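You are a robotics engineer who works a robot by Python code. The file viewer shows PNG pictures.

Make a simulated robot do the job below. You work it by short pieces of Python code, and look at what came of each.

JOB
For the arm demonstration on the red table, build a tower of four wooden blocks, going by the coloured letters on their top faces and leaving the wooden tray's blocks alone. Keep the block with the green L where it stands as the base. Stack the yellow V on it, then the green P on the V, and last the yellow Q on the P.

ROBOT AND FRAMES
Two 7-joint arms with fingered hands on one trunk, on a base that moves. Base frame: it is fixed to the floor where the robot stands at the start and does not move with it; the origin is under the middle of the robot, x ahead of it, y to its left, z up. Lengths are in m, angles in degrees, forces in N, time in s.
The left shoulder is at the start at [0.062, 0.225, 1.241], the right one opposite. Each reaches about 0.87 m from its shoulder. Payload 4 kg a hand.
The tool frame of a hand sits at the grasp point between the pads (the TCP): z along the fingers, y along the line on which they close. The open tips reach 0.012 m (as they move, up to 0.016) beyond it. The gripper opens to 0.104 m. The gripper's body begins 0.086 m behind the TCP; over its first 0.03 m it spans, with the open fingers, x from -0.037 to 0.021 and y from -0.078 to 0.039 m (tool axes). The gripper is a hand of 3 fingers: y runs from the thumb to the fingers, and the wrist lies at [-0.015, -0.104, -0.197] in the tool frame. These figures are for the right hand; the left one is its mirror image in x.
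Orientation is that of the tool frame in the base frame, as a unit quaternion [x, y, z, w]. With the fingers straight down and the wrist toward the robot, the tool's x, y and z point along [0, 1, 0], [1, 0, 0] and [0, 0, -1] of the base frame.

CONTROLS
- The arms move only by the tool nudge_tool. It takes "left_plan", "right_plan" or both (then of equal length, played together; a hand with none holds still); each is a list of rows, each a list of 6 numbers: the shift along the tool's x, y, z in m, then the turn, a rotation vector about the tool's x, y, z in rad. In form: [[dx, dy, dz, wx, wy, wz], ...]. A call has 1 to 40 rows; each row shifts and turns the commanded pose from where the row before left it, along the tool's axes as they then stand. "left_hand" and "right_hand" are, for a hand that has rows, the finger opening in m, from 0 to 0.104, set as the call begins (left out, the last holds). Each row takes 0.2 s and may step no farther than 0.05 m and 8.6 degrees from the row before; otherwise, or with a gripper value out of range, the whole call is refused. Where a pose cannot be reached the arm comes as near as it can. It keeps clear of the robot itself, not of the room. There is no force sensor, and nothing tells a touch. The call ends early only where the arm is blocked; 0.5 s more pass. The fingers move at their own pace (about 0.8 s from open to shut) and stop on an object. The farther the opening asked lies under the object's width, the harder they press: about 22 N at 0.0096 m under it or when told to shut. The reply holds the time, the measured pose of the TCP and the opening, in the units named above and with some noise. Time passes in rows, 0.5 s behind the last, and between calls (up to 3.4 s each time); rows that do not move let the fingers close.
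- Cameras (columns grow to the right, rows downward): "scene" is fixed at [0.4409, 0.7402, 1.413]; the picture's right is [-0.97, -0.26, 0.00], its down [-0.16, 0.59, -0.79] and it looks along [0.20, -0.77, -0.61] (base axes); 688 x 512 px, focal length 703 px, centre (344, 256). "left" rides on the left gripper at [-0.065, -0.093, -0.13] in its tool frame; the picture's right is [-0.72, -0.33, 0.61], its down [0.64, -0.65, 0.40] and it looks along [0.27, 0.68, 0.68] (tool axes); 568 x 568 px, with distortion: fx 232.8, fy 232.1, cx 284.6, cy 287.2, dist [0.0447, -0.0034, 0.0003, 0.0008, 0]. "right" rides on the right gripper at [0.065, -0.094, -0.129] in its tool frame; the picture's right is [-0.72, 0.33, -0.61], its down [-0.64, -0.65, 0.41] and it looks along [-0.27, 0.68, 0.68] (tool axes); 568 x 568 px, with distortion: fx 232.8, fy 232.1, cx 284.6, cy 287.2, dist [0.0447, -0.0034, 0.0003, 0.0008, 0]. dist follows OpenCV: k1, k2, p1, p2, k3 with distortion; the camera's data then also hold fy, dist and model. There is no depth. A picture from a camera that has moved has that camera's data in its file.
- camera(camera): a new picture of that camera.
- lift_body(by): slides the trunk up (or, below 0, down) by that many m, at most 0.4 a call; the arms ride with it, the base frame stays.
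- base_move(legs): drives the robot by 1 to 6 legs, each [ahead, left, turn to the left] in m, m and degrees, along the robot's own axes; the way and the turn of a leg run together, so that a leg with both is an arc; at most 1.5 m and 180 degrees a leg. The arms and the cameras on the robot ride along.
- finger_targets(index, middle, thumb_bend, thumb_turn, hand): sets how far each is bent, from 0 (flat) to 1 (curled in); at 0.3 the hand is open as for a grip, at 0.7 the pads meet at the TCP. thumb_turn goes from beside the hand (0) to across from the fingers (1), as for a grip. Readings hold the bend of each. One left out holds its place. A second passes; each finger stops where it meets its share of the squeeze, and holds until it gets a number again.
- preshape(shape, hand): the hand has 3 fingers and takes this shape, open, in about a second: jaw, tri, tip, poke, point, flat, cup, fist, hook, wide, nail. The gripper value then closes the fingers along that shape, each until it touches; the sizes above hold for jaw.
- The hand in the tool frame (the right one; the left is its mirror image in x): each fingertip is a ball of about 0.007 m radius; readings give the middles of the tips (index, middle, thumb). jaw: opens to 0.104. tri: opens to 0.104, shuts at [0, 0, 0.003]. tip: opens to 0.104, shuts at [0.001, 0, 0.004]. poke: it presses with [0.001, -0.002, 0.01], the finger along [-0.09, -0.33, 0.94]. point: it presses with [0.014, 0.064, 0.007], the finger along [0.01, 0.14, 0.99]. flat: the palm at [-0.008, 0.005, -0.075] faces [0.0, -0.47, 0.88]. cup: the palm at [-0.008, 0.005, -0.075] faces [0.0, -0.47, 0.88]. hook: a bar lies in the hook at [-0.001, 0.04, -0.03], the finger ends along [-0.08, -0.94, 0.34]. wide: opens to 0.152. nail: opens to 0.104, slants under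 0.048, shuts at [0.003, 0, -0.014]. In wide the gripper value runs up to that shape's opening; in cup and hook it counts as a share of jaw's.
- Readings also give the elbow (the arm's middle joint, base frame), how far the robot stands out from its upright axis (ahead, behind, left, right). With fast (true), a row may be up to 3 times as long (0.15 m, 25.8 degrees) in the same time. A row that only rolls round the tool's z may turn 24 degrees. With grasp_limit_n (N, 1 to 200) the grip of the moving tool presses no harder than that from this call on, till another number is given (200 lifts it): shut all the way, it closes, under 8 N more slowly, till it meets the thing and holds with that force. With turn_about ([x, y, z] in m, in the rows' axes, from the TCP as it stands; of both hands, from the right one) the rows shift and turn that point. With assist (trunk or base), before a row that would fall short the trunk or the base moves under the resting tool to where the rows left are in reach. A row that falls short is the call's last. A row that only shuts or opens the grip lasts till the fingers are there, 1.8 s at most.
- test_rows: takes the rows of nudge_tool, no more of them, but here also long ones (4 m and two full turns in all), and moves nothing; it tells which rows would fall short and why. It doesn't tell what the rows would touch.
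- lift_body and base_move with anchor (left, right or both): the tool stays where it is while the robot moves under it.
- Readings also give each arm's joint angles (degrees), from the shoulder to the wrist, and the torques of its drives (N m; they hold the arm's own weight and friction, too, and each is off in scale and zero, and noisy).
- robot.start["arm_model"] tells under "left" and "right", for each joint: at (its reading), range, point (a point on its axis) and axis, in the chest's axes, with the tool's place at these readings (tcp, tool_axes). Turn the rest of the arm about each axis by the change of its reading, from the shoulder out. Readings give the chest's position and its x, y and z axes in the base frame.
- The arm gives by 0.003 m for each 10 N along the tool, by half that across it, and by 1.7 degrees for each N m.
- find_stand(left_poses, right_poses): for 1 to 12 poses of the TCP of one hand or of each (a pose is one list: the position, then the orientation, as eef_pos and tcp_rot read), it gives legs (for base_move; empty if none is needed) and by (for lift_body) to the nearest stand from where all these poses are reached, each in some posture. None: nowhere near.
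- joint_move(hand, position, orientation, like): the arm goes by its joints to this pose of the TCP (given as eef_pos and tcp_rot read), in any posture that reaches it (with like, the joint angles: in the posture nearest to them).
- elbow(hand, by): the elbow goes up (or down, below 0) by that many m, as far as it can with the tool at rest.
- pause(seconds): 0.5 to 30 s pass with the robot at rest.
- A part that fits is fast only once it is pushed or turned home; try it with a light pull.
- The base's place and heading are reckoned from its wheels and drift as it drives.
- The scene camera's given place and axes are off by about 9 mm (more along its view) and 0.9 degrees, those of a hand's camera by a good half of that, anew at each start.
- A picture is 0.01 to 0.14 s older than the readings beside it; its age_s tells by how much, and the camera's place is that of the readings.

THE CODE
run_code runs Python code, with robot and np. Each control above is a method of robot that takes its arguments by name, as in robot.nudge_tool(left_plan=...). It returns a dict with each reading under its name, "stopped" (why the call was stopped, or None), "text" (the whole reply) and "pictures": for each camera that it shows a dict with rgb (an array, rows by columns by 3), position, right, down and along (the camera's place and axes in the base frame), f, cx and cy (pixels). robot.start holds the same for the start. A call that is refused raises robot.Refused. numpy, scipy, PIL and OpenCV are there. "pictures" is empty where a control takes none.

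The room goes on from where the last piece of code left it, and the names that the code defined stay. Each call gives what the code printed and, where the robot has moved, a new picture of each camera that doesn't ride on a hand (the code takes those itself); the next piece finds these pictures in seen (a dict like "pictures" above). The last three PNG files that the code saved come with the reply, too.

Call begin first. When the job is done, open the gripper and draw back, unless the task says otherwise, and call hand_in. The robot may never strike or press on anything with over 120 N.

Request:
begin()

```text
The code runs in /workdir/runs/start0.
time_s: 0.0
left_eef_pos: [0.3734, 0.3339, 0.9459]
left_tcp_rot: [0.707, 0.707, -0.001, 0.0]
left_finger_gap: 0.104
left_shape: jaw
left_bend: [0.3, 0.3, 0.3, 0.97]
left_fingertips: [[-0.0066, 0.0576, 0.0032], [0.0103, 0.0595, 0.0044], [-0.0004, -0.059, 0.0017]]
left_joint angles: [-22.4, 49.2, 12.8, 143.3, 40.0, -77.8, 26.6]
left_joint torques: [2.15, 7.58, 4.72, 3.63, -0.24, 0.38, 0.01]
left_elbow: [-0.0125, 0.4691, 1.0459]
right_eef_pos: [0.5162, -0.1041, 0.9997]
right_tcp_rot: [0.707, 0.708, -0.002, 0.0]
right_finger_gap: 0.1038
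right_shape: jaw
right_bend: [0.3, 0.3, 0.3, 0.97]
right_fingertips: [[0.0066, 0.0581, 0.003], [-0.0109, 0.0593, 0.0039], [0.0001, -0.0591, 0.0021]]
right_joint angles: [24.5, 7.8, -16.2, 124.5, 0.7, -110.4, 24.4]
right_joint torques: [8.61, 0.09, 0.51, 5.41, -0.35, 0.42, 0.13]
right_elbow: [0.2331, -0.2481, 0.9637]
trunk travel left (down, up): [-0.655, 0.285]
robot x, y, heading: [0.0006, 0.0001, -0.0]
stands out: [0.593, 0.328, 0.55, 0.312]
chest position: [0.0025, 0.0007, 1.2387]
chest axes: [[1.0, 0.0, -0.0015], [0.0, 1.0, -0.0012], [0.0015, 0.0012, 1.0]]
at 0 s; pictures: scene
```

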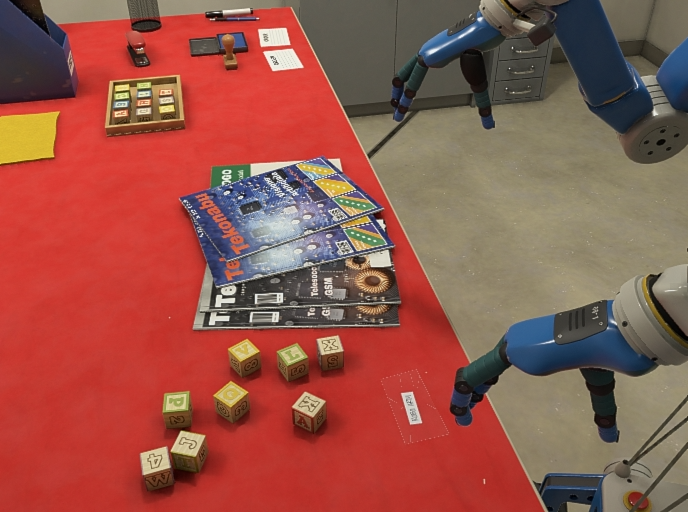

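```python
import numpy as np, cv2
from PIL import Image
s=robot.start
print({k:(v if k!='pictures' else None) for k,v in s.items() if k not in('text',)})
sc=s['pictures']['scene']
print({k:v for k,v in sc.items() if k!='rgb'})
im=Image.fromarray(sc['rgb']).crop((120,310,380,510)).resize((1300,1000),Image.LANCZOS); im.save('a.png')
r=robot.camera(camera='left'); Image.fromarray(r['pictures']['left']['rgb']).save('l.png')
print({k:v for k,v in r['pictures']['left'].items() if k!='rgb'})
r=robot.camera(camera='right'); Image.fromarray(r['pictures']['right']['rgb']).save('r.png')
```

```text
{'stopped': None, 'time_s': 0.0, 'left_eef_pos': [0.3734, 0.3339, 0.9459], 'left_tcp_rot': [0.707, 0.707, -0.001, 0.0], 'left_finger_gap': 0.104, 'left_shape': 'jaw', 'left_bend': [0.3, 0.3, 0.3, 0.97], 'left_fingertips': [[-0.0066, 0.0576, 0.0032], [0.0103, 0.0595, 0.0044], [-0.0004, -0.059, 0.0017]], 'left_joint angles': [-22.4, 49.2, 12.8, 143.3, 40.0, -77.8, 26.6], 'left_joint torques': [2.15, 7.58, 4.72, 3.63, -0.24, 0.38, 0.01], 'left_elbow': [-0.0125, 0.4691, 1.0459], 'right_eef_pos': [0.5162, -0.1041, 0.9997], 'right_tcp_rot': [0.707, 0.708, -0.002, 0.0], 'right_finger_gap': 0.1038, 'right_shape': 'jaw', 'right_bend': [0.3, 0.3, 0.3, 0.97], 'right_fingertips': [[0.0066, 0.0581, 0.003], [-0.0109, 0.0593, 0.0039], [0.0001, -0.0591, 0.0021]], 'right_joint angles': [24.5, 7.8, -16.2, 124.5, 0.7, -110.4, 24.4], 'right_joint torques': [8.61, 0.09, 0.51, 5.41, -0.35, 0.42, 0.13], 'right_elbow': [0.2331, -0.2481, 0.9637], 'trunk travel left (down, up)': [-0.655, 0.285], 'robot x, y, heading': [0.0006, 0.0001, -0.0], 'stands out': [0.593, 0.328, 0.55, 0.312], 'chest position': [0.0025, 0.0007, 1.2387], 'chest axes': [[1.0, 0.0, -0.0015], [0.0, 1.0, -0.0012], [0.0015, 0.0012, 1.0]], 'pictures':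 None, 'arm_model': {'left': {'at': [-22.4, 49.2, 12.79, 143.29, 40.02, -77.82, 26.61], 'range': [[-66.0, 170.0], [-23.0, 147.0], [-147.0, 147.0], [2.0, 144.0], [-164.0, 164.0], [-115.0, 115.0], [-172.0, 172.0]], 'point': [[0.0681, 0.1535, 0.0012], [0.0602, 0.223, 0.0027], [0.0293, 0.294, -0.0541], [-0.0145, 0.4672, -0.1925], [0.0869, 0.4417, -0.1711], [0.2662, 0.3463, -0.0931], [0.2994, 0.3464, -0.1369]], 'axis': [[0.0004, -0.955, -0.2967], [0.9251, 0.1131, -0.3626], [0.3223, -0.7388, 0.5919], [0.0089, -0.6228, -0.7823], [-0.8242, 0.4384, -0.3584], [-0.3573, -0.8937, -0.2715], [-0.6033, -0.001, 0.7975]], 'slides': [False, False, False, False, False, False, False], 'tcp': [0.3711, 0.3315, -0.2902], 'tool_axes': [[0.0001, 1.0, 0.0014], [1.0, -0.0001, 0.0019], [0.0019, 0.0014, -1.0]]}, 'right': {'at': [24.51, 7.8, -16.25, 124.55, 0.68, -110.4, 24.35], 'range': [[-66.0, 170.0], [-23.0, 147.0], [-147.0, 147.0], [2.0, 144.0], [-164.0, 164.0], [-115.0, 115.0], [-172.0, 172.0]], 'point': [[0.0681, -0.1565, 0.0008], [0.0767, -0.226, 0.0025], [0.1161, -0.2364, -0.0844], [0.2337, -0.2488, -0.277], [0.3066, -0.2053, -0.2123], [0.409, -0.1215, -0.0396], [0.4422, -0.1214, -0.0834]], 'axis': [[-0.0004, -0.9557, 0.2944], [-0.9093, -0.1221, -0.3978], [0.4107, -0.1083, -0.9053], [0.3192, -0.913, 0.254], [0.4706, 0.3853, 0.7938], [0.3289, -0.9114, 0.2475], [0.6033, 0.0012, -0.7975]], 'slides': [False, False, False, False, False, False, False], 'tcp': [0.5138, -0.1061, -0.2366], 'tool_axes': [[-0.0001, 1.0, 0.0014], [1.0, 0.0001, 0.0019], [0.0019, 0.0014, -1.0]]}}}
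{'position': array([0.4409, 0.7402, 1.413 ]), 'right': array([-0.966 , -0.2584,  0.    ]), 'down': array([-0.1577,  0.5894, -0.7923]), 'along': array([ 0.2047, -0.7654, -0.6101]), 'f': 703.4, 'cx': 344.0, 'cy': 256.0, 'age_s': 0.123}
{'position': array([0.281 , 0.2692, 1.0761]), 'right': array([-0.328 , -0.7192, -0.6126]), 'down': array([-0.6528,  0.6413, -0.4032]), 'along': array([ 0.6828,  0.2677, -0.6798]), 'f': 232.8, 'cx': 284.6, 'cy': 287.2, 'fy': 232.1, 'dist': array([ 0.0447, -0.0034,  0.0003,  0.0008,  0.    ]), 'model': 'radial', 'age_s': 0.124}
at 0 s; pictures: a.png, l.png, r.png
```

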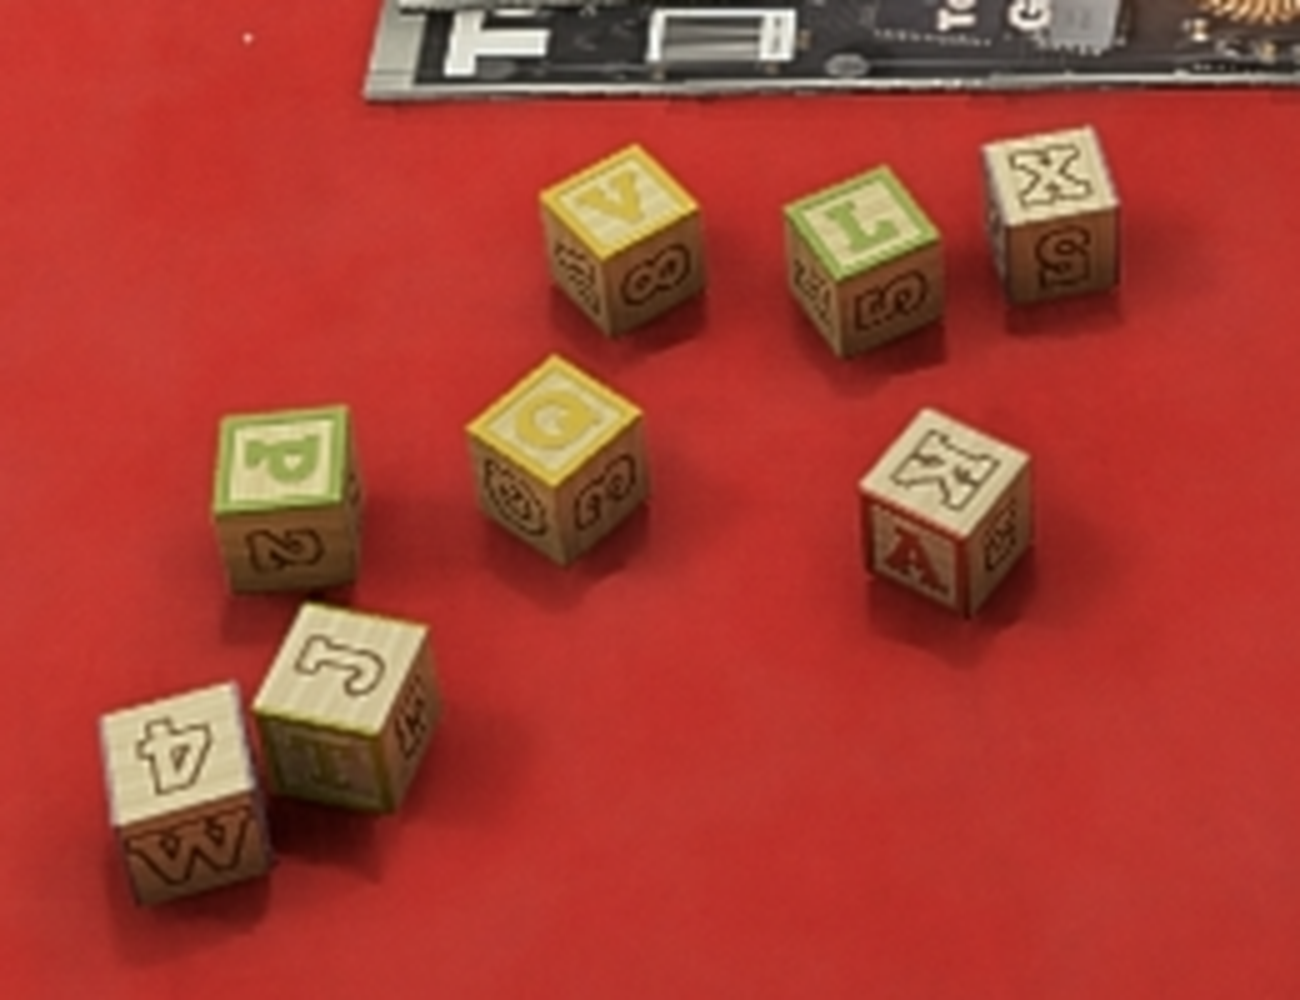

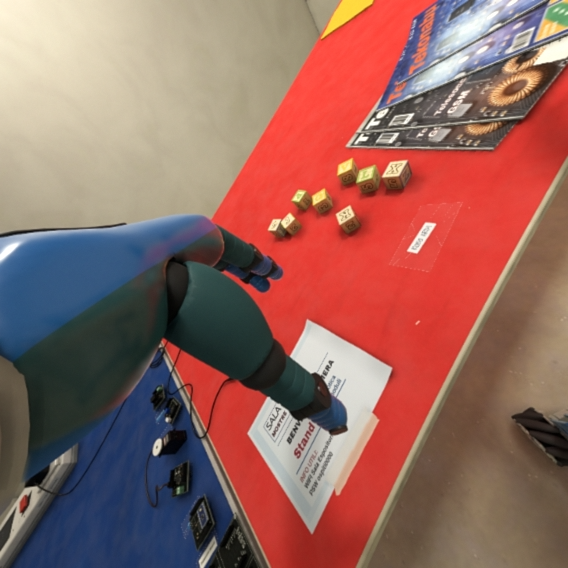

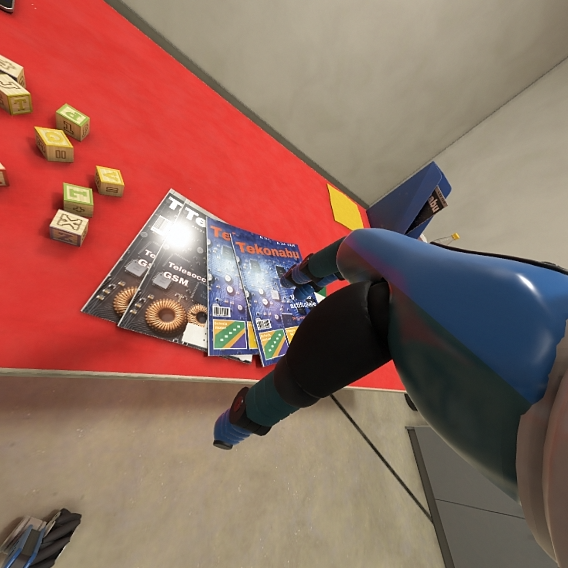

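```python
from scipy.spatial.transform import Rotation as R
from scipy.optimize import least_squares
def ray(c,uv):
    u,v=uv
    fy=c.get('fy',c['f'])
    if 'dist' in c:
        K=np.array([[c['f'],0,c['cx']],[0,fy,c['cy']],[0,0,1]])
        x,y=cv2.undistortPoints(np.array([[[u,v]]],float),K,np.array(c['dist'],float))[0,0]
    else: x,y=(u-c['cx'])/c['f'],(v-c['cy'])/fy
    d=x*np.array(c['right'])+y*np.array(c['down'])+np.array(c['along'])
    return np.array(c['position']),d/np.linalg.norm(d)
def proj(c,P):
    P=np.atleast_2d(P)-np.array(c['position'])
    z=P@c['along'];x=P@c['right']/z;y=P@c['down']/z
    if 'dist' in c:
        k1,k2,p1,p2,k3=c['dist'];r2=x*x+y*y;g=1+k1*r2+k2*r2**2+k3*r2**3
        x,y=x*g+2*p1*x*y+p2*(r2+2*x*x),y*g+p1*(r2+2*y*y)+2*p2*x*y
    return np.stack([c['f']*x+c['cx'],c.get('fy',c['f'])*y+c['cy']],-1)
def tri(obs):
    A=np.zeros((3,3));b=np.zeros(3)
    for c,uv in obs:
        o,d=ray(c,uv);M=np.eye(3)-np.outer(d,d);A+=M;b+=M@o
    P=np.linalg.solve(A,b)
    return P,[np.round(proj(c,P)[0]-uv,1) for c,uv in obs]
def onz(c,uv,z):
    o,d=ray(c,uv);return o+d*(z-o[2])/d[2]
def cam(n): return robot.camera(camera=n)['pictures'][n]
def crop(c,box,k,name):
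    im=Image.fromarray(c['rgb']).crop(box);im=im.resize((im.width*k,im.height*k),Image.BICUBIC);im.save(name);return im
L0=cam('left');R0=cam('right');S0=cam('scene')
crop(L0,(255,145,425,255),7,'l.png');crop(R0,(0,50,140,260),5,'r.png')
np.set_printoptions(precision=4,suppress=True,linewidth=150)
for n,s_,l_,r_ in [('V',(244,350),(346,166),(109,175)),('L',(292.5,354.5),(367,173),(78,194)),('X',(330,345),(396,168),(70,222)),('Q',(231,394),(320,196),(53,138)),('P',(176.5,402),(300,196),(72,115))]:
    print(n,tri([(S0,s_),(L0,l_),(R0,r_)]))
```

```text
V (array([0.7137, 0.1637, 0.7811]), [array([ 8.7, -0.1]), array([-3.5,  5. ]), array([ 8.9, -0.6])])
L (array([0.6525, 0.1551, 0.7811]), [array([ 8.8, -0.3]), array([-3.8,  4.8]), array([10.2, -1. ])])
X (array([0.6113, 0.1272, 0.7812]), [array([ 9.1, -0.1]), array([-4.6,  4.7]), array([10.7, -1.5])])
Q (array([0.7024, 0.2351, 0.7809]), [array([ 9. , -0.1]), array([-2.5,  4.4]), array([11.2, -0.5])])
P (array([0.7599, 0.2628, 0.7798]), [array([8.4, 0.4]), array([-2.5,  3.8]), array([9.5, 0.4])])
at 0 s; pictures: l.png, r.png
```

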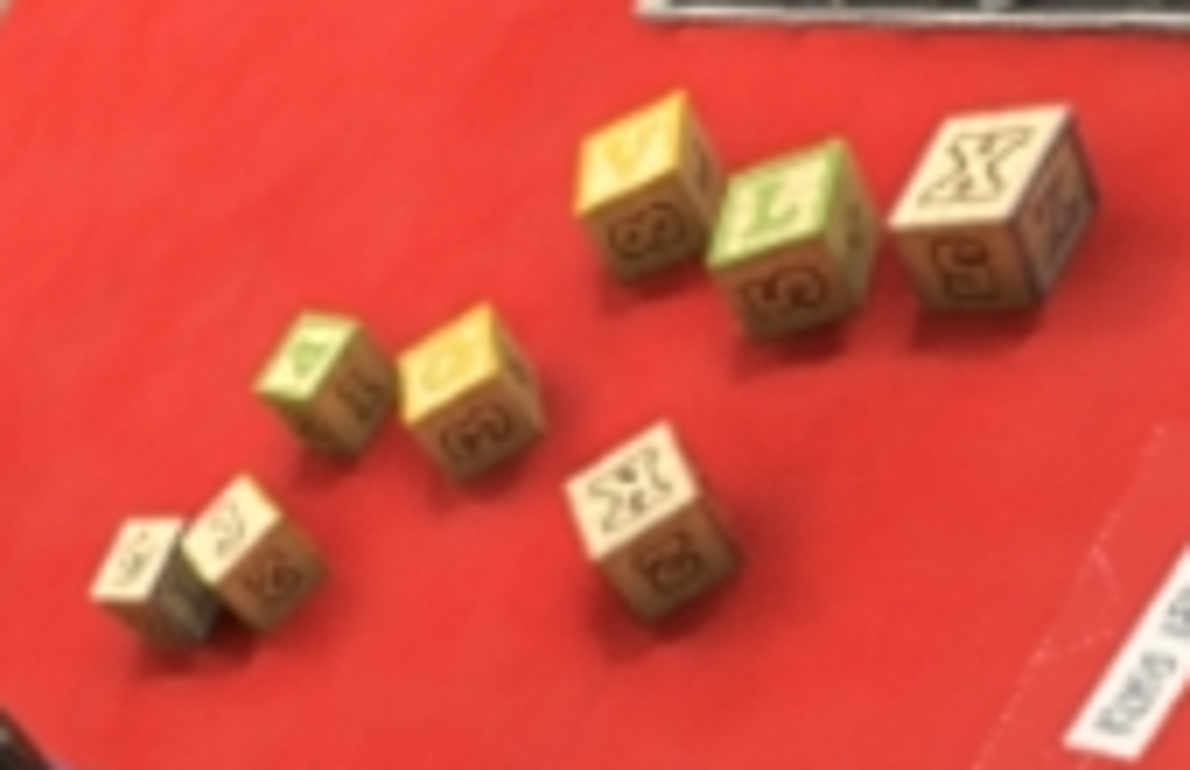

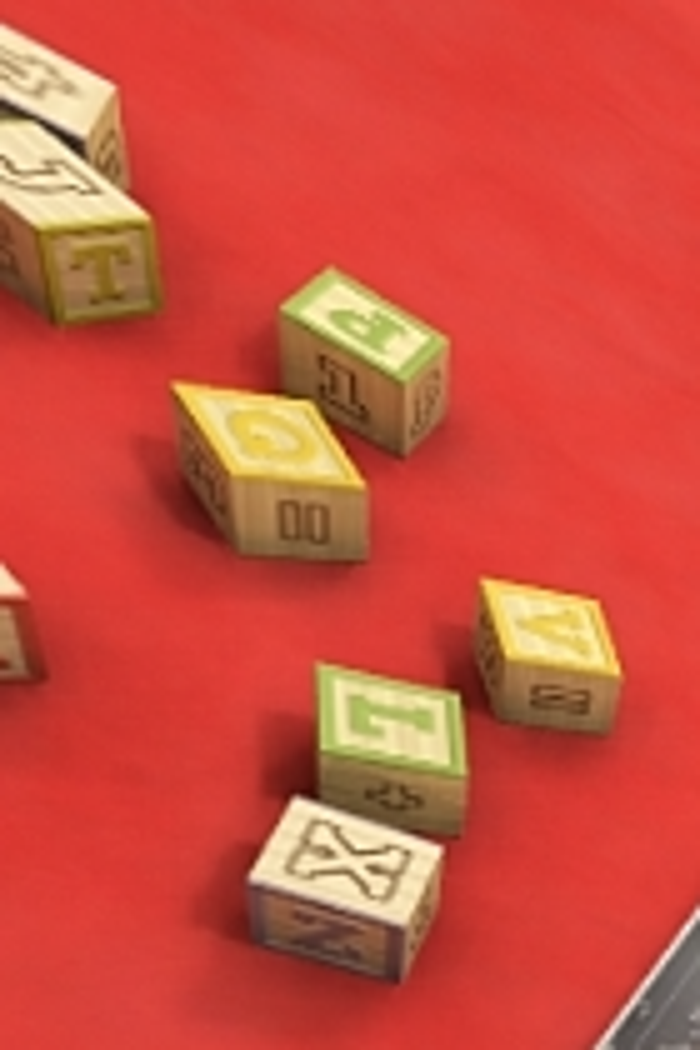

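```python
def sc_(p): return (120+(p[0]+.5)/5-.5,310+(p[1]+.5)/5-.5)
tops={'V':[(636,144),(700,204),(604,259),(540,197)],'L':[(886,165),(943,235),(838,280),(782,209)],'X':[(1091,126),(1119,206),(1005,226),(981,146)],
'Q':[(555,353),(643,413),(556,488),(466,428)],'P':[(347,404),(343,503),(211,516),(220,415)],'K':[(926,407),(1031,455),(965,536),(859,486)],
'J':[(307,602),(429,626),(381,733),(253,707)],'4':[(236,682),(257,797),(114,829),(99,716)]}
for n,ps in tops.items():
    P=np.array([onz(S0,sc_(p),0.781) for p in ps]);e=np.roll(P,-1,0)-P
    print(n,P.mean(0),np.linalg.norm(e,axis=1),np.degrees(np.arctan2(e[:,1],e[:,0]))%90)
for uv in [(292,10),(370,160),(470,365),(548,510)]: print(onz(S0,uv,0.75))
for uv in [(195,329),(400,326)]: print('mag',onz(S0,uv,0.755))
for uv in [(567,165),(360,560)]: print(onz(L0,uv,0.75))
for uv in [(0,370),(400,390)]: print(onz(R0,uv,0.75))
```

```text
V [0.7249 0.1662 0.781 ] [0.0282 0.0289 0.0283 0.0291] [55.6461 55.8515 55.9664 55.649 ]
L [0.6638 0.1575 0.781 ] [0.029  0.0294 0.0288 0.0296] [47.1608 46.2308 47.6979 46.6711]
X [0.6233 0.1298 0.781 ] [0.0296 0.0292 0.0292 0.029 ] [29.0967 28.7295 28.6209 29.5844]
Q [0.7132 0.2375 0.781 ] [0.0298 0.0287 0.0295 0.0295] [65.8118 67.1013 67.3664 67.6589]
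P [0.7703 0.2651 0.781 ] [0.0301 0.0297 0.0305 0.0295] [23.1594 22.2974 22.6705 21.5953]
K [0.6201 0.2285 0.781 ] [0.029  0.0279 0.0289 0.0279] [74.6764 73.6205 74.6965 73.9179]
J [0.7312 0.3154 0.781 ] [0.029  0.029  0.0296 0.029 ] [1.8282 3.2299 1.8265 1.9705]
4 [0.7555 0.3458 0.781 ] [0.0313 0.0295 0.0301 0.0292] [34.2694 30.485  33.7977 32.7414]
[ 1.1004 -1.156   0.75  ]
[ 0.6925 -0.3896  0.75  ]
[0.4474 0.0885 0.75  ]
[0.3429 0.276  0.75  ]
mag [0.8144 0.1229 0.755 ]
mag [0.548  0.0456 0.755 ]
[0.456  0.0283 0.75  ]
[0.2451 0.4579 0.75  ]
[0.4441 0.0473 0.75  ]
[ 0.804  -0.6527  0.75  ]
at 0 s; pictures: none, as the robot has not moved
```

```python
def Rdown(yaw):
    a=np.radians(yaw);y=np.array([np.cos(a),np.sin(a),0]);z=np.array([0,0,-1.]);x=np.cross(y,z)
    return R.from_matrix(np.stack([x,y,z],1))
def pose(p,yaw): return list(map(float,p))+list(map(float,Rdown(yaw).as_quat()))
ps=[pose((0.714,0.164,0.765),56),pose((0.653,0.155,0.8),47),pose((0.76,0.263,0.765),22),pose((0.76,0.263,0.9),22),pose((0.702,0.235,0.765),67),pose((0.653,0.155,0.95),47)]
print(robot.find_stand(right_poses=ps)['text'])
print(robot.find_stand(left_poses=ps)['text'])
print([m for m in dir(robot) if not m.startswith('_')])
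```

```text
legs: [[0.225, 0.075, 0.0]]
by: -0.2
legs: [[0.15, 0.0, 0.0]]
by: -0.1
['Refused', 'start']
at 0 s; pictures: scene
```

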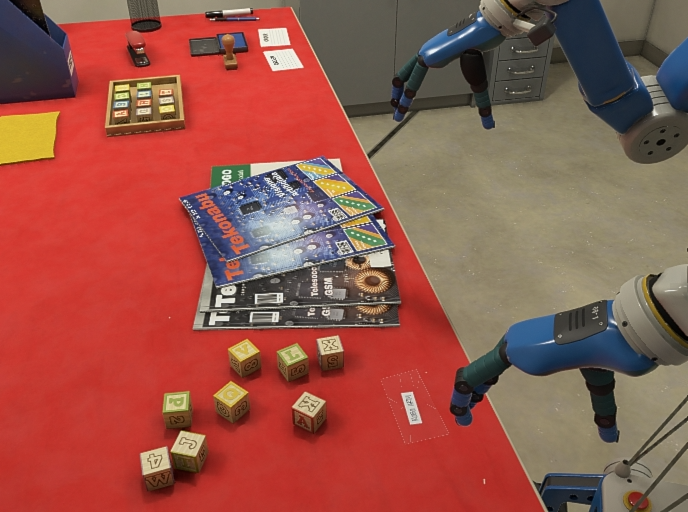

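```python
r=robot.base_move(legs=[[0,0,27]]);print(r['text'])
L1=cam('left');R1=cam('right')
Image.fromarray(np.hstack([L1['rgb'],R1['rgb']])).save('a.png')
```

```text
time_s: 2.0
left_eef_pos: [0.186, 0.4653, 0.9468]
left_tcp_rot: [0.525, 0.851, -0.001, 0.001]
left_finger_gap: 0.104
left_shape: jaw
left_bend: [0.3, 0.3, 0.3, 0.97]
left_fingertips: [[-0.0066, 0.0576, 0.0032], [0.0103, 0.0595, 0.0044], [-0.0004, -0.059, 0.0017]]
left_joint angles: [-22.2, 49.2, 12.8, 143.3, 40.1, -78.0, 26.7]
left_joint torques: [1.65, 8.23, 5.19, 3.34, -0.18, 0.49, -0.03]
left_elbow: [-0.2181, 0.4132, 1.0472]
right_eef_pos: [0.5091, 0.1372, 1.0002]
right_tcp_rot: [0.525, 0.851, -0.002, 0.001]
right_finger_gap: 0.1038
right_shape: jaw
right_bend: [0.3, 0.3, 0.3, 0.97]
right_fingertips: [[0.0066, 0.0581, 0.003], [-0.0109, 0.0593, 0.0039], [0.0001, -0.0591, 0.0021]]
right_joint angles: [24.5, 7.8, -16.2, 124.6, 0.7, -110.5, 24.3]
right_joint torques: [8.76, -0.57, 0.34, 5.52, -0.45, 0.37, 0.17]
right_elbow: [0.3195, -0.1153, 0.962]
trunk travel left (down, up): [-0.655, 0.285]
robot x, y, heading: [-0.003, -0.0026, 26.7]
stands out: [0.593, 0.338, 0.55, 0.313]
chest position: [0.0021, 0.0008, 1.2387]
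chest axes: [[0.8944, 0.4473, -0.0016], [-0.4473, 0.8944, -0.0007], [0.0011, 0.0013, 1.0]]
at 2 s; pictures: scene, a.png
```

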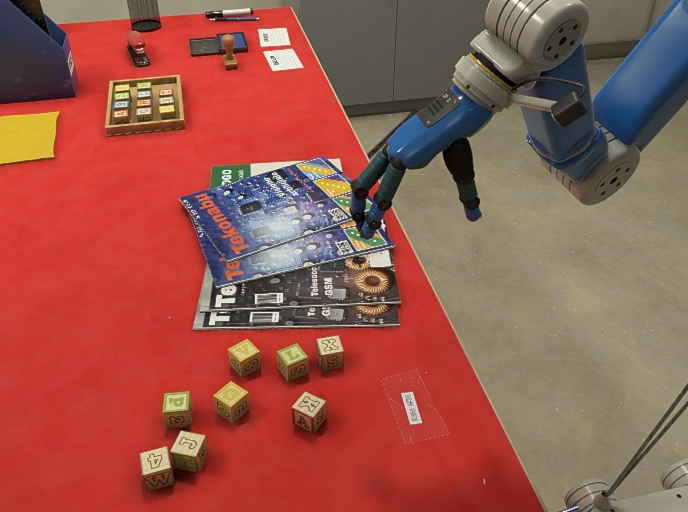

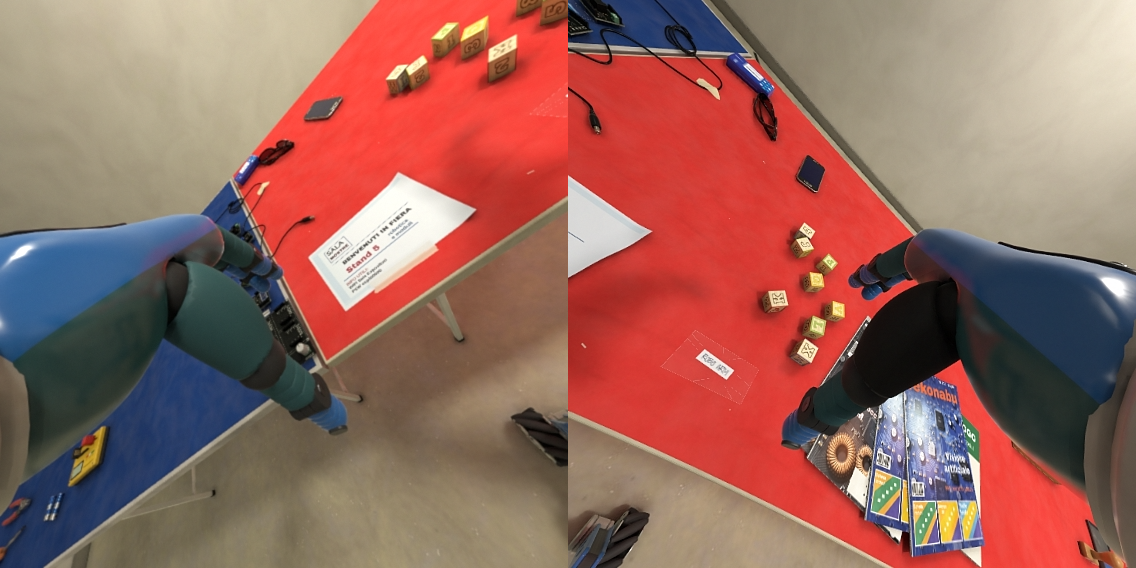

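```python
S1=seen['scene']
h=np.radians(26.7);nn=np.array([np.cos(h),np.sin(h),0]);tt=np.array([-np.sin(h),np.cos(h),0])
def nt(P): return np.array([P@nn,P@tt,P[2]])
print('wheel',nt(onz(R1,(78,515),0.1)),nt(onz(L1,(513,417),0.1)))
for z in (0.2,0.3,0.4,0.5): print('strut foot',z,nt(onz(S1,(606,496),z)),onz(S0,(625,466),z))
for z in (0.5,0.6,0.7,0.8): print('strut',z,nt(onz(S1,(687,386),z)),onz(S0,(687,385),z))
for uv in [(0,413),(300,555)]: print('edge',nt(onz(R1,uv,0.75)))
for uv in [(566,198),(327,362)]: print('edge',nt(onz(L1,uv,0.75)))
crop(S1,(520,350,688,512),5,'a.png')
```

```text
wheel [ 0.2921 -0.2127  0.1   ] [0.3003 0.2263 0.1   ]
strut foot 0.2 [ 0.0604 -0.2205  0.2   ] [ 0.1138 -0.2522  0.2   ]
strut foot 0.3 [ 0.1153 -0.1642  0.3   ] [ 0.1408 -0.1704  0.3   ]
strut foot 0.4 [ 0.1702 -0.1078  0.4   ] [ 0.1678 -0.0886  0.4   ]
strut foot 0.5 [ 0.2252 -0.0514  0.5   ] [ 0.1947 -0.0068  0.5   ]
strut 0.5 [-0.0164 -0.2202  0.5   ] [ 0.084  -0.2065  0.5   ]
strut 0.6 [ 0.065  -0.1454  0.6   ] [ 0.1231 -0.1028  0.6   ]
strut 0.7 [ 0.1463 -0.0705  0.7   ] [0.1622 0.0009 0.7   ]
strut 0.8 [0.2277 0.0043 0.8   ] [0.2013 0.1046 0.8   ]
edge [0.4166 0.0145 0.75  ]
edge [ 0.4176 -0.3978  0.75  ]
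edge [0.4261 0.0596 0.75  ]
edge [0.4289 0.3901 0.75  ]
at 2 s; pictures: a.png
```

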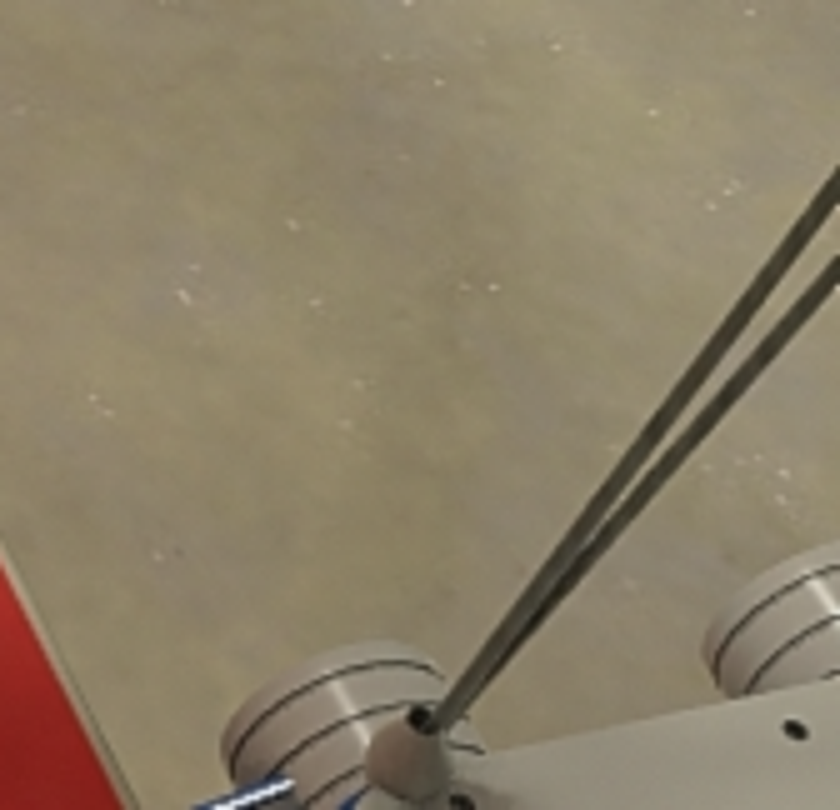

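```python
r=robot.base_move(legs=[[0.11,0,0]]);print(r['text'])
print(robot.find_stand(right_poses=ps)['text'])
L1=cam('left');R1=cam('right')
Image.fromarray(np.hstack([L1['rgb'],R1['rgb']])).save('a.png')
```

```text
time_s: 3.9
left_eef_pos: [0.2797, 0.5146, 0.9477]
left_tcp_rot: [0.525, 0.851, 0.0, 0.001]
left_finger_gap: 0.104
left_shape: jaw
left_bend: [0.3, 0.3, 0.3, 0.97]
left_fingertips: [[-0.0066, 0.0576, 0.0032], [0.0103, 0.0595, 0.0044], [-0.0004, -0.059, 0.0017]]
left_joint angles: [-22.3, 49.3, 12.8, 143.3, 40.2, -78.0, 26.7]
left_joint torques: [2.86, 7.21, 4.49, 3.16, -0.35, 0.42, 0.01]
left_elbow: [-0.1237, 0.46, 1.0466]
right_eef_pos: [0.6038, 0.188, 1.0003]
right_tcp_rot: [0.524, 0.852, -0.001, 0.002]
right_finger_gap: 0.1038
right_shape: jaw
right_bend: [0.3, 0.3, 0.3, 0.97]
right_fingertips: [[0.0066, 0.0581, 0.003], [-0.0109, 0.0593, 0.0039], [0.0001, -0.0591, 0.0021]]
right_joint angles: [24.5, 7.8, -16.3, 124.6, 0.7, -110.5, 24.3]
right_joint torques: [8.32, 0.17, 0.7, 4.93, -0.33, 0.5, 0.11]
right_elbow: [0.4195, -0.0672, 0.9617]
trunk travel left (down, up): [-0.655, 0.285]
robot x, y, heading: [0.0974, 0.0513, 26.9]
stands out: [0.591, 0.346, 0.55, 0.312]
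chest position: [0.0963, 0.0502, 1.239]
chest axes: [[0.893, 0.45, 0.0002], [-0.45, 0.893, -0.0013], [-0.0008, 0.0011, 1.0]]
legs: [[0.075, 0.075, 0.0]]
by: 0.0
at 4 s; pictures: scene, a.png
```

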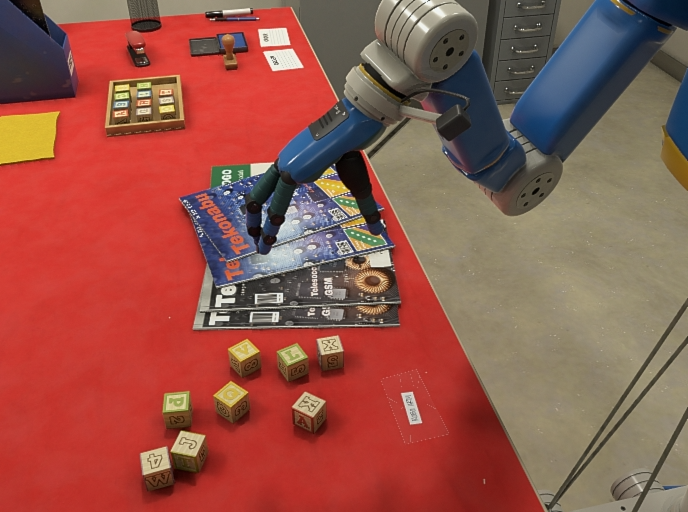

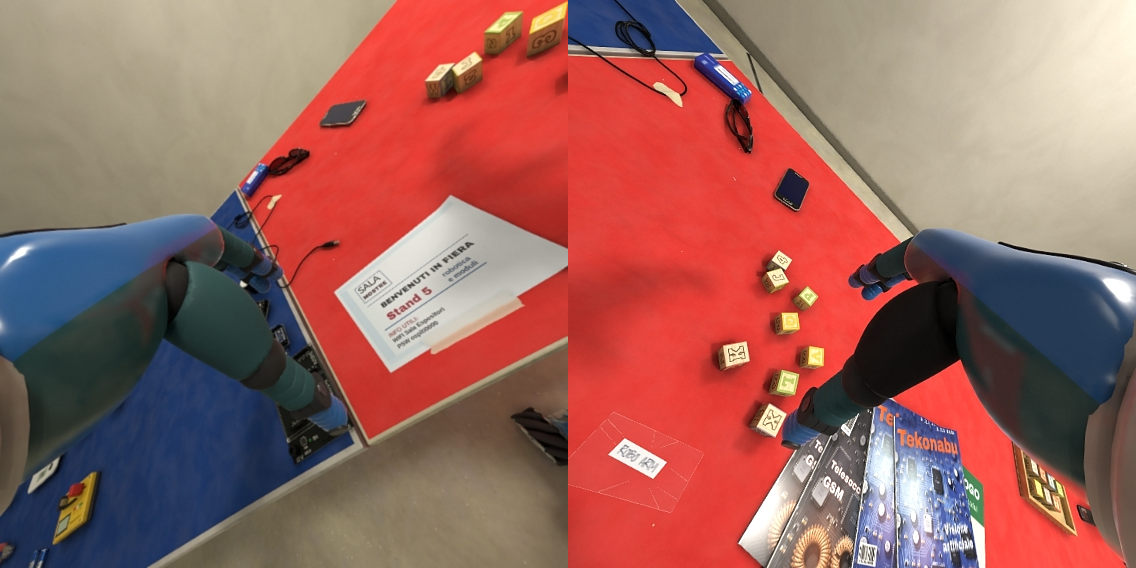

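```python
state={}
def upd(r):
    state.update({k:v for k,v in r.items() if k not in('pictures',)}); return r
upd(r)
def cur(h='right'): return np.array(state[h+'_eef_pos']),R.from_quat(state[h+'_tcp_rot'])
def rows_between(p0,R0_,p1,R1_,step=0.03,astep=6):
    rv=(R0_.inv()*R1_).as_rotvec()
    n=max(1,int(np.ceil(max(np.linalg.norm(p1-p0)/step,np.degrees(np.linalg.norm(rv))/astep))))
    rows=[];Rk=R0_
    for i in range(n):
        rows.append(list(map(float,Rk.inv().apply((p1-p0)/n)))+list(map(float,rv/n)))
        Rk=Rk*R.from_rotvec(rv/n)
    return rows
def test(way,h='right'):
    p,Rr=cur(h);rows=[]
    for q,Rq in way:
        q=np.array(q,float);rows+=rows_between(p,Rr,q,Rq,0.06,15);p,Rr=q,Rq
    return robot.test_rows(**{h+'_plan':rows})['text']
for nme,p,y in [('V',(0.714,0.164,0.765),56),('L',(0.653,0.155,0.79),47),('P',(0.76,0.263,0.765),22),('Q',(0.702,0.235,0.765),67),('Q',(0.702,0.235,0.765),-23)]:
    print(nme,y,test([(np.array(p)+[0,0,0.13],Rdown(y)),(p,Rdown(y))]))
```

```text
V 56 every row is in reach
right fingertips at the last pose, as now bent (base frame): [[0.742, 0.215, 0.763], [0.756, 0.206, 0.762], [0.681, 0.114, 0.764]]
L 47 every row is in reach
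right fingertips at the last pose, as now bent (base frame): [[0.688, 0.201, 0.788], [0.701, 0.19, 0.787], [0.613, 0.111, 0.789]]
P 22 every row is in reach
right fingertips at the last pose, as now bent (base frame): [[0.812, 0.29, 0.763], [0.819, 0.274, 0.762], [0.705, 0.24, 0.764]]
Q 67 every row is in reach
right fingertips at the last pose, as now bent (base frame): [[0.719, 0.29, 0.763], [0.735, 0.284, 0.762], [0.679, 0.18, 0.764]]
Q -23 every row is in reach
right fingertips at the last pose, as now bent (base frame): [[0.758, 0.217, 0.763], [0.752, 0.201, 0.762], [0.648, 0.258, 0.765]]
at 4 s; pictures: scene
```

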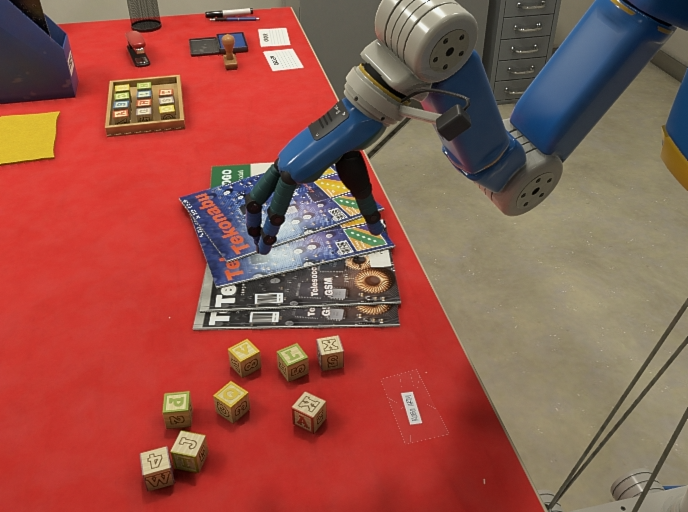

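```python
def move(p,Rq,h='right',step=0.025,astep=5,hand=None,**kw):
    p0,R0_=cur(h)
    if not isinstance(Rq,R): Rq=Rdown(Rq)
    rows=rows_between(p0,R0_,np.array(p,float),Rq,step,astep)
    a={h+'_plan':rows}
    if hand is not None: a[h+'_hand']=hand
    r=upd(robot.nudge_tool(**a,**kw))
    q,Rm=cur(h)
    print('at',q,'err mm',np.round((q-p)*1000,1),'rot err',np.round(np.degrees((Rm*Rq.inv()).as_rotvec()),2),'gap',r[h+'_finger_gap'],'stopped',r['stopped'])
    return r
views=[]
def shot(h='right'):
    r=robot.camera(camera=h);c=r['pictures'][h]
    if 'right_eef_pos' in r: upd(r)
    c['st']=dict(state);c['name']=h
    return c
r=robot.camera(camera='right');print(r.keys(),r['text'])
for p,y in [((0.66,0.16,0.92),47),((0.74,0.16,0.89),56),((0.76,0.22,0.89),22)]:
    move(p,y);upd(robot.pause(seconds=0.5));views.append(shot())
Image.fromarray(np.hstack([v['rgb'] for v in views])).save('a.png')
```

```text
dict_keys(['stopped', 'text', 'taken', 'pictures']) taken
at [0.6604 0.1588 0.9215] err mm [ 0.4 -1.2  1.5] rot err [ 0.15  0.06 -0.07] gap 0.1038 stopped None
at [0.7402 0.1588 0.8909] err mm [ 0.2 -1.2  0.9] rot err [ 0.25  0.04 -0.19] gap 0.1038 stopped None
at [0.7594 0.2208 0.8896] err mm [-0.6  0.8 -0.4] rot err [-0.22 -0.13  0.33] gap 0.1038 stopped None
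at 11 s; pictures: scene, a.png
```

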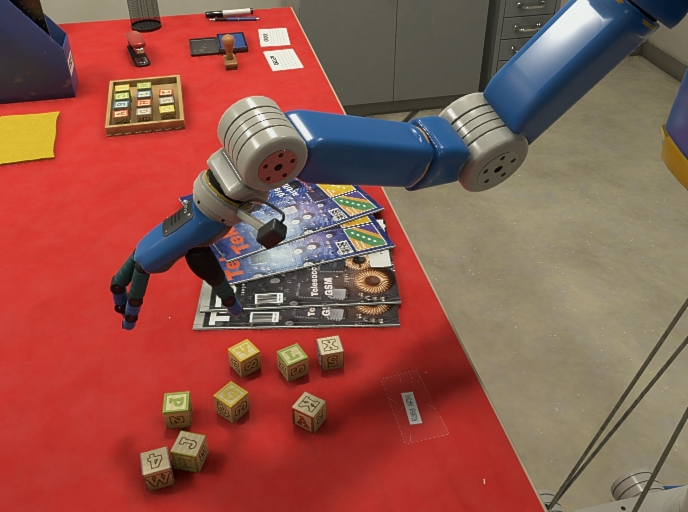

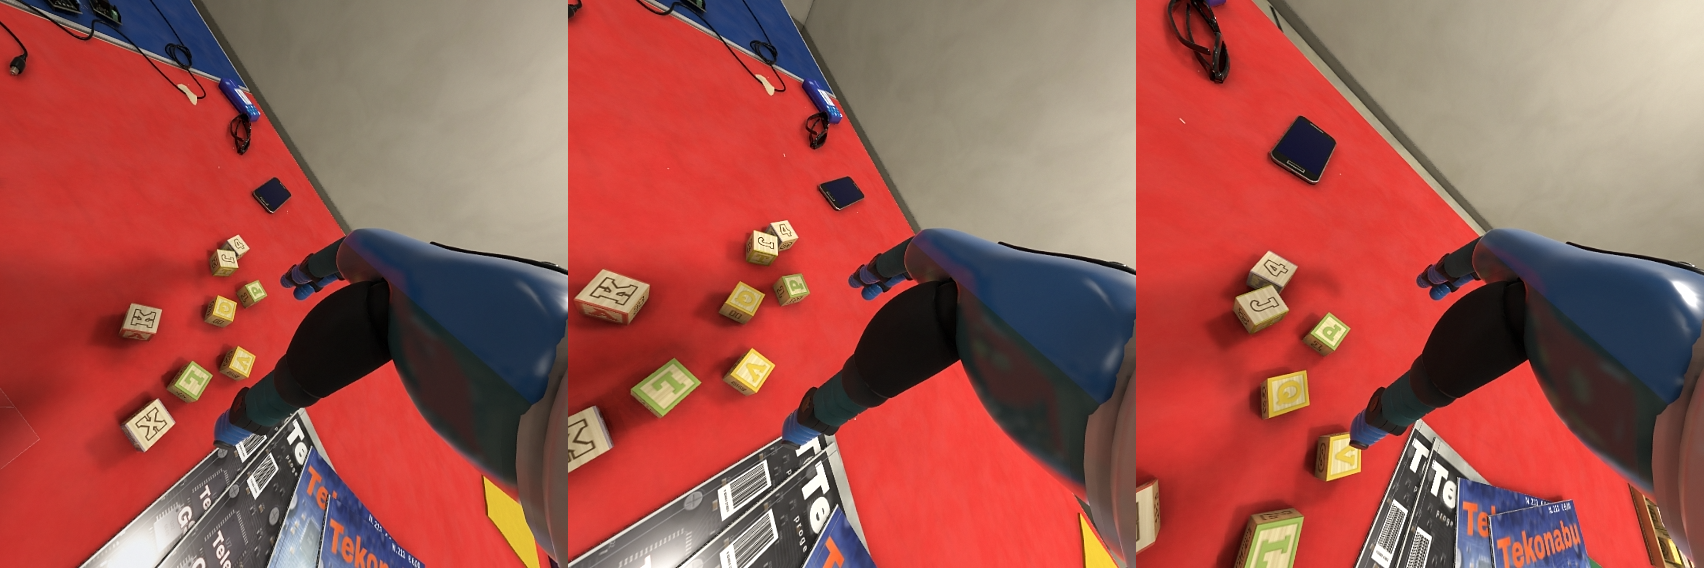

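```python
def tilt(yaw,ax,ay): return Rdown(yaw)*R.from_rotvec(np.radians([ax,ay,0]))
for p,y in [((0.72,0.17,0.86),Rdown(0)),((0.66,0.12,0.86),Rdown(-20)),((0.64,0.13,0.86),tilt(30,15,0)),((0.64,0.19,0.86),tilt(70,0,0)),((0.72,0.20,0.87),tilt(65,-10,10)),((0.70,0.13,0.86),tilt(40,0,-12))]:
    p0,R0_=cur()
    t=test([(p,y)])
    if not t.startswith('every'): print(t);continue
    move(p,y);upd(robot.pause(seconds=0.5));views.append(shot())
    print(state['right_elbow'],state['chest position'])
n=len(views)
ims=[v['rgb'] for v in views[3:]]
while len(ims)<6: ims.append(ims[0]*0)
Image.fromarray(np.vstack([np.hstack(ims[:3]),np.hstack(ims[3:6])])).save('a.png')
```

```text
at [0.7196 0.1712 0.8586] err mm [-0.4  1.2 -1.4] rot err [ 0.   -0.16 -0.08] gap 0.1038 stopped None
[0.4281, -0.0892, 0.966] [0.098, 0.0503, 1.2399]
at [0.6609 0.119  0.8617] err mm [ 0.9 -1.   1.7] rot err [-0.04  0.25 -0.11] gap 0.1038 stopped None
[0.3898, -0.1115, 0.9462] [0.0981, 0.0503, 1.2401]
at [0.6399 0.131  0.8592] err mm [-0.1  1.  -0.8] rot err [0.11 0.18 0.07] gap 0.1038 stopped None
[0.4323, -0.156, 0.9675] [0.0983, 0.05, 1.2393]
at [0.6393 0.1896 0.8613] err mm [-0.7 -0.4  1.3] rot err [ 0.19 -0.27 -0.15] gap 0.1038 stopped None
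[0.4428, -0.1751, 0.9766] [0.0984, 0.05, 1.2393]
at [0.7209 0.2006 0.8682] err mm [ 0.9  0.6 -1.8] rot err [-0.14  0.23  0.24] gap 0.1038 stopped None
[0.4633, -0.1509, 0.9931] [0.0974, 0.0496, 1.2386]
at [0.6999 0.1295 0.8612] err mm [-0.1 -0.5  1.2] rot err [0.19 0.14 0.17] gap 0.1038 stopped None
[0.4269, -0.1713, 0.9666] [0.0978, 0.0498, 1.2399]
at 25 s; pictures: scene, a.png
```

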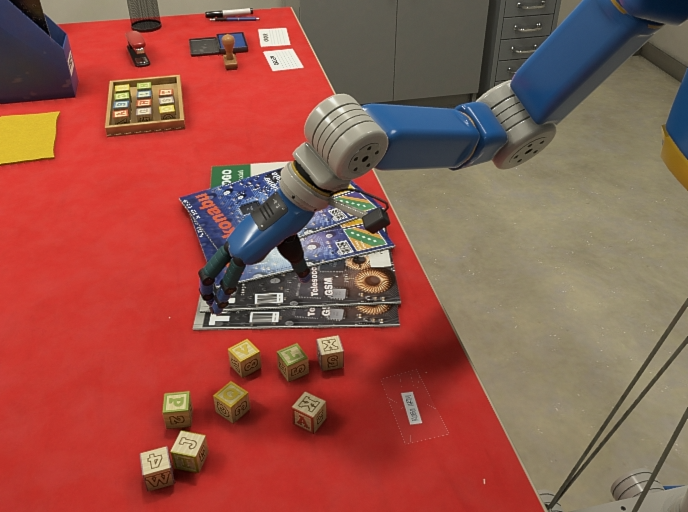

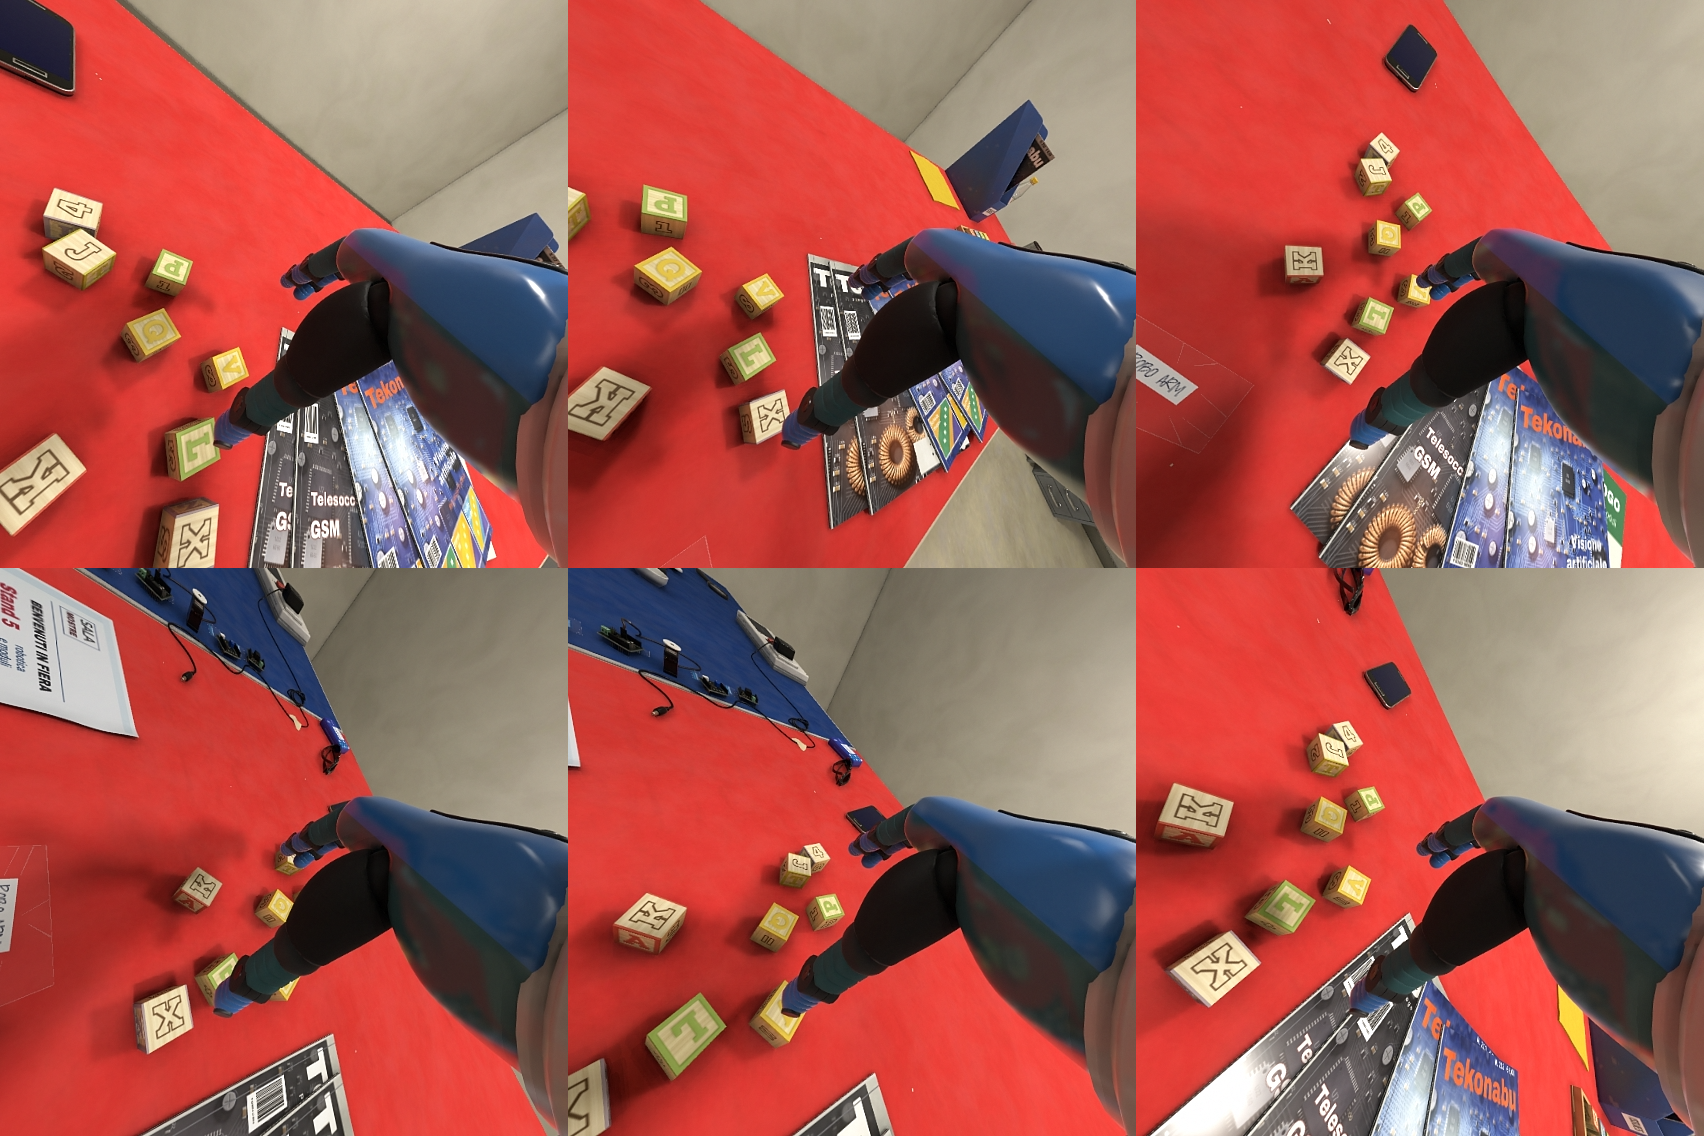

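```python
from scipy.spatial import ConvexHull
from scipy.ndimage import map_coordinates
def corr(c,m):
    # m: 3 shifts + 3 rot in camera axes
    M=np.stack([c['right'],c['down'],c['along']],1)
    U,_,Vt=np.linalg.svd(M);M=U@Vt
    d=dict(c);d['position']=np.array(c['position'])+M@m[:3]
    M2=M@R.from_rotvec(m[3:6]).as_matrix()
    d['right'],d['down'],d['along']=M2.T
    return d
CUBE=np.array([[x,y,z] for z in(-1,1) for x,y in((-1,-1),(1,-1),(1,1),(-1,1))])*0.5
def cube(ctr,yaw,a):
    Rr=yaw if isinstance(yaw,R) else R.from_euler('z',yaw,degrees=True)
    return Rr.apply(CUBE*a)+ctr
pts={0:{'K':(144,318),'L':(192,380),'V':(240,361),'Q':(224,307),'P':(254,291),'X':(150,425)},
1:{'K':(615-568,291),'L':(668-568,386),'V':(753-568,371),'Q':(745-568,297),'P':(794-568,286)},
2:{'Q':(1288-1136,390),'P':(1330-1136,330),'J':(1261-1136,304)},
3:{'P':(174,267),'Q':(155,330),'V':(230,367),'J':(81,250)},
4:{'P':(664-568,203),'Q':(668-568,269),'V':(762-568,292),'L':(752-568,355),'K':(610-568,402)},
5:{'K':(1304-1136,260),'L':(1376-1136,315),'X':(1349-1136,361),'Q':(1387-1136,235),'P':(1417-1136,208)},
6:{'K':(202,885-568),'X':(165,1018-568)},
7:{'K':(650-568,915-568),'L':(688-568,1031-568),'Q':(779-568,920-568),'P':(829-568,908-568)},
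8:{'K':(1197-1136,811-568),'L':(1285-1136,904-568),'V':(1351-1136,884-568),'X':(1216-1136,968-568),'Q':(1326-1136,813-568),'P':(1368-1136,800-568)}}
B={'V':[0.714,0.164,55.7],'L':[0.653,0.155,47],'X':[0.611,0.127,29],'Q':[0.702,0.235,67],'P':[0.76,0.263,22.5],'K':[0.61,0.226,74],'J':[0.721,0.313,2],'4':[0.745,0.343,33]}
names=list(B)
def f(x):
    m=x[:6];z=x[6];res=[]
    for i,d in pts.items():
        c=corr(views[i],m)
        for n,uv in d.items():
            k=names.index(n);res+=list(proj(c,[x[7+2*k],x[8+2*k],z])[0]-uv)
    res+=list(m[:3]/0.005)+list(m[3:]/0.01)+list((x[7:]-x0[7:])/0.05)
    return np.array(res)
x0=np.r_[np.zeros(6),0.781,np.array([B[n][:2] for n in names]).ravel()]
o=least_squares(f,x0,x_scale=0.01);print(o.x[:3],np.degrees(o.x[3:6]),o.x[6],np.sqrt(np.mean(o.fun**2)))
for k,n in enumerate(names): print(n,o.x[7+2*k:9+2*k],o.x[7+2*k:9+2*k]-B[n][:2])
mR=o.x[:6].copy();ztop=o.x[6]
for k,n in enumerate(names):
    B[n][:2]=list(o.x[7+2*k:9+2*k])
B['4'][:2]=list(np.array(B['J'][:2])+[0.0243,0.0304])
```

```text
[ 0.0032 -0.0013  0.0057] [-0.4945  0.8523  0.2839] 0.7722687059757057 1.0051338425450251
V [0.7193 0.1572] [ 0.0053 -0.0068]
L [0.657  0.1502] [ 0.004  -0.0048]
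X [0.6144 0.1207] [ 0.0034 -0.0063]
Q [0.7094 0.2319] [ 0.0074 -0.0031]
P [0.7683 0.2572] [ 0.0083 -0.0058]
K [0.6145 0.2236] [ 0.0045 -0.0024]
J [0.7295 0.3113] [ 0.0085 -0.0017]
4 [0.745 0.343] [0. 0.]
at 25 s; pictures: none, as the robot has not moved
```

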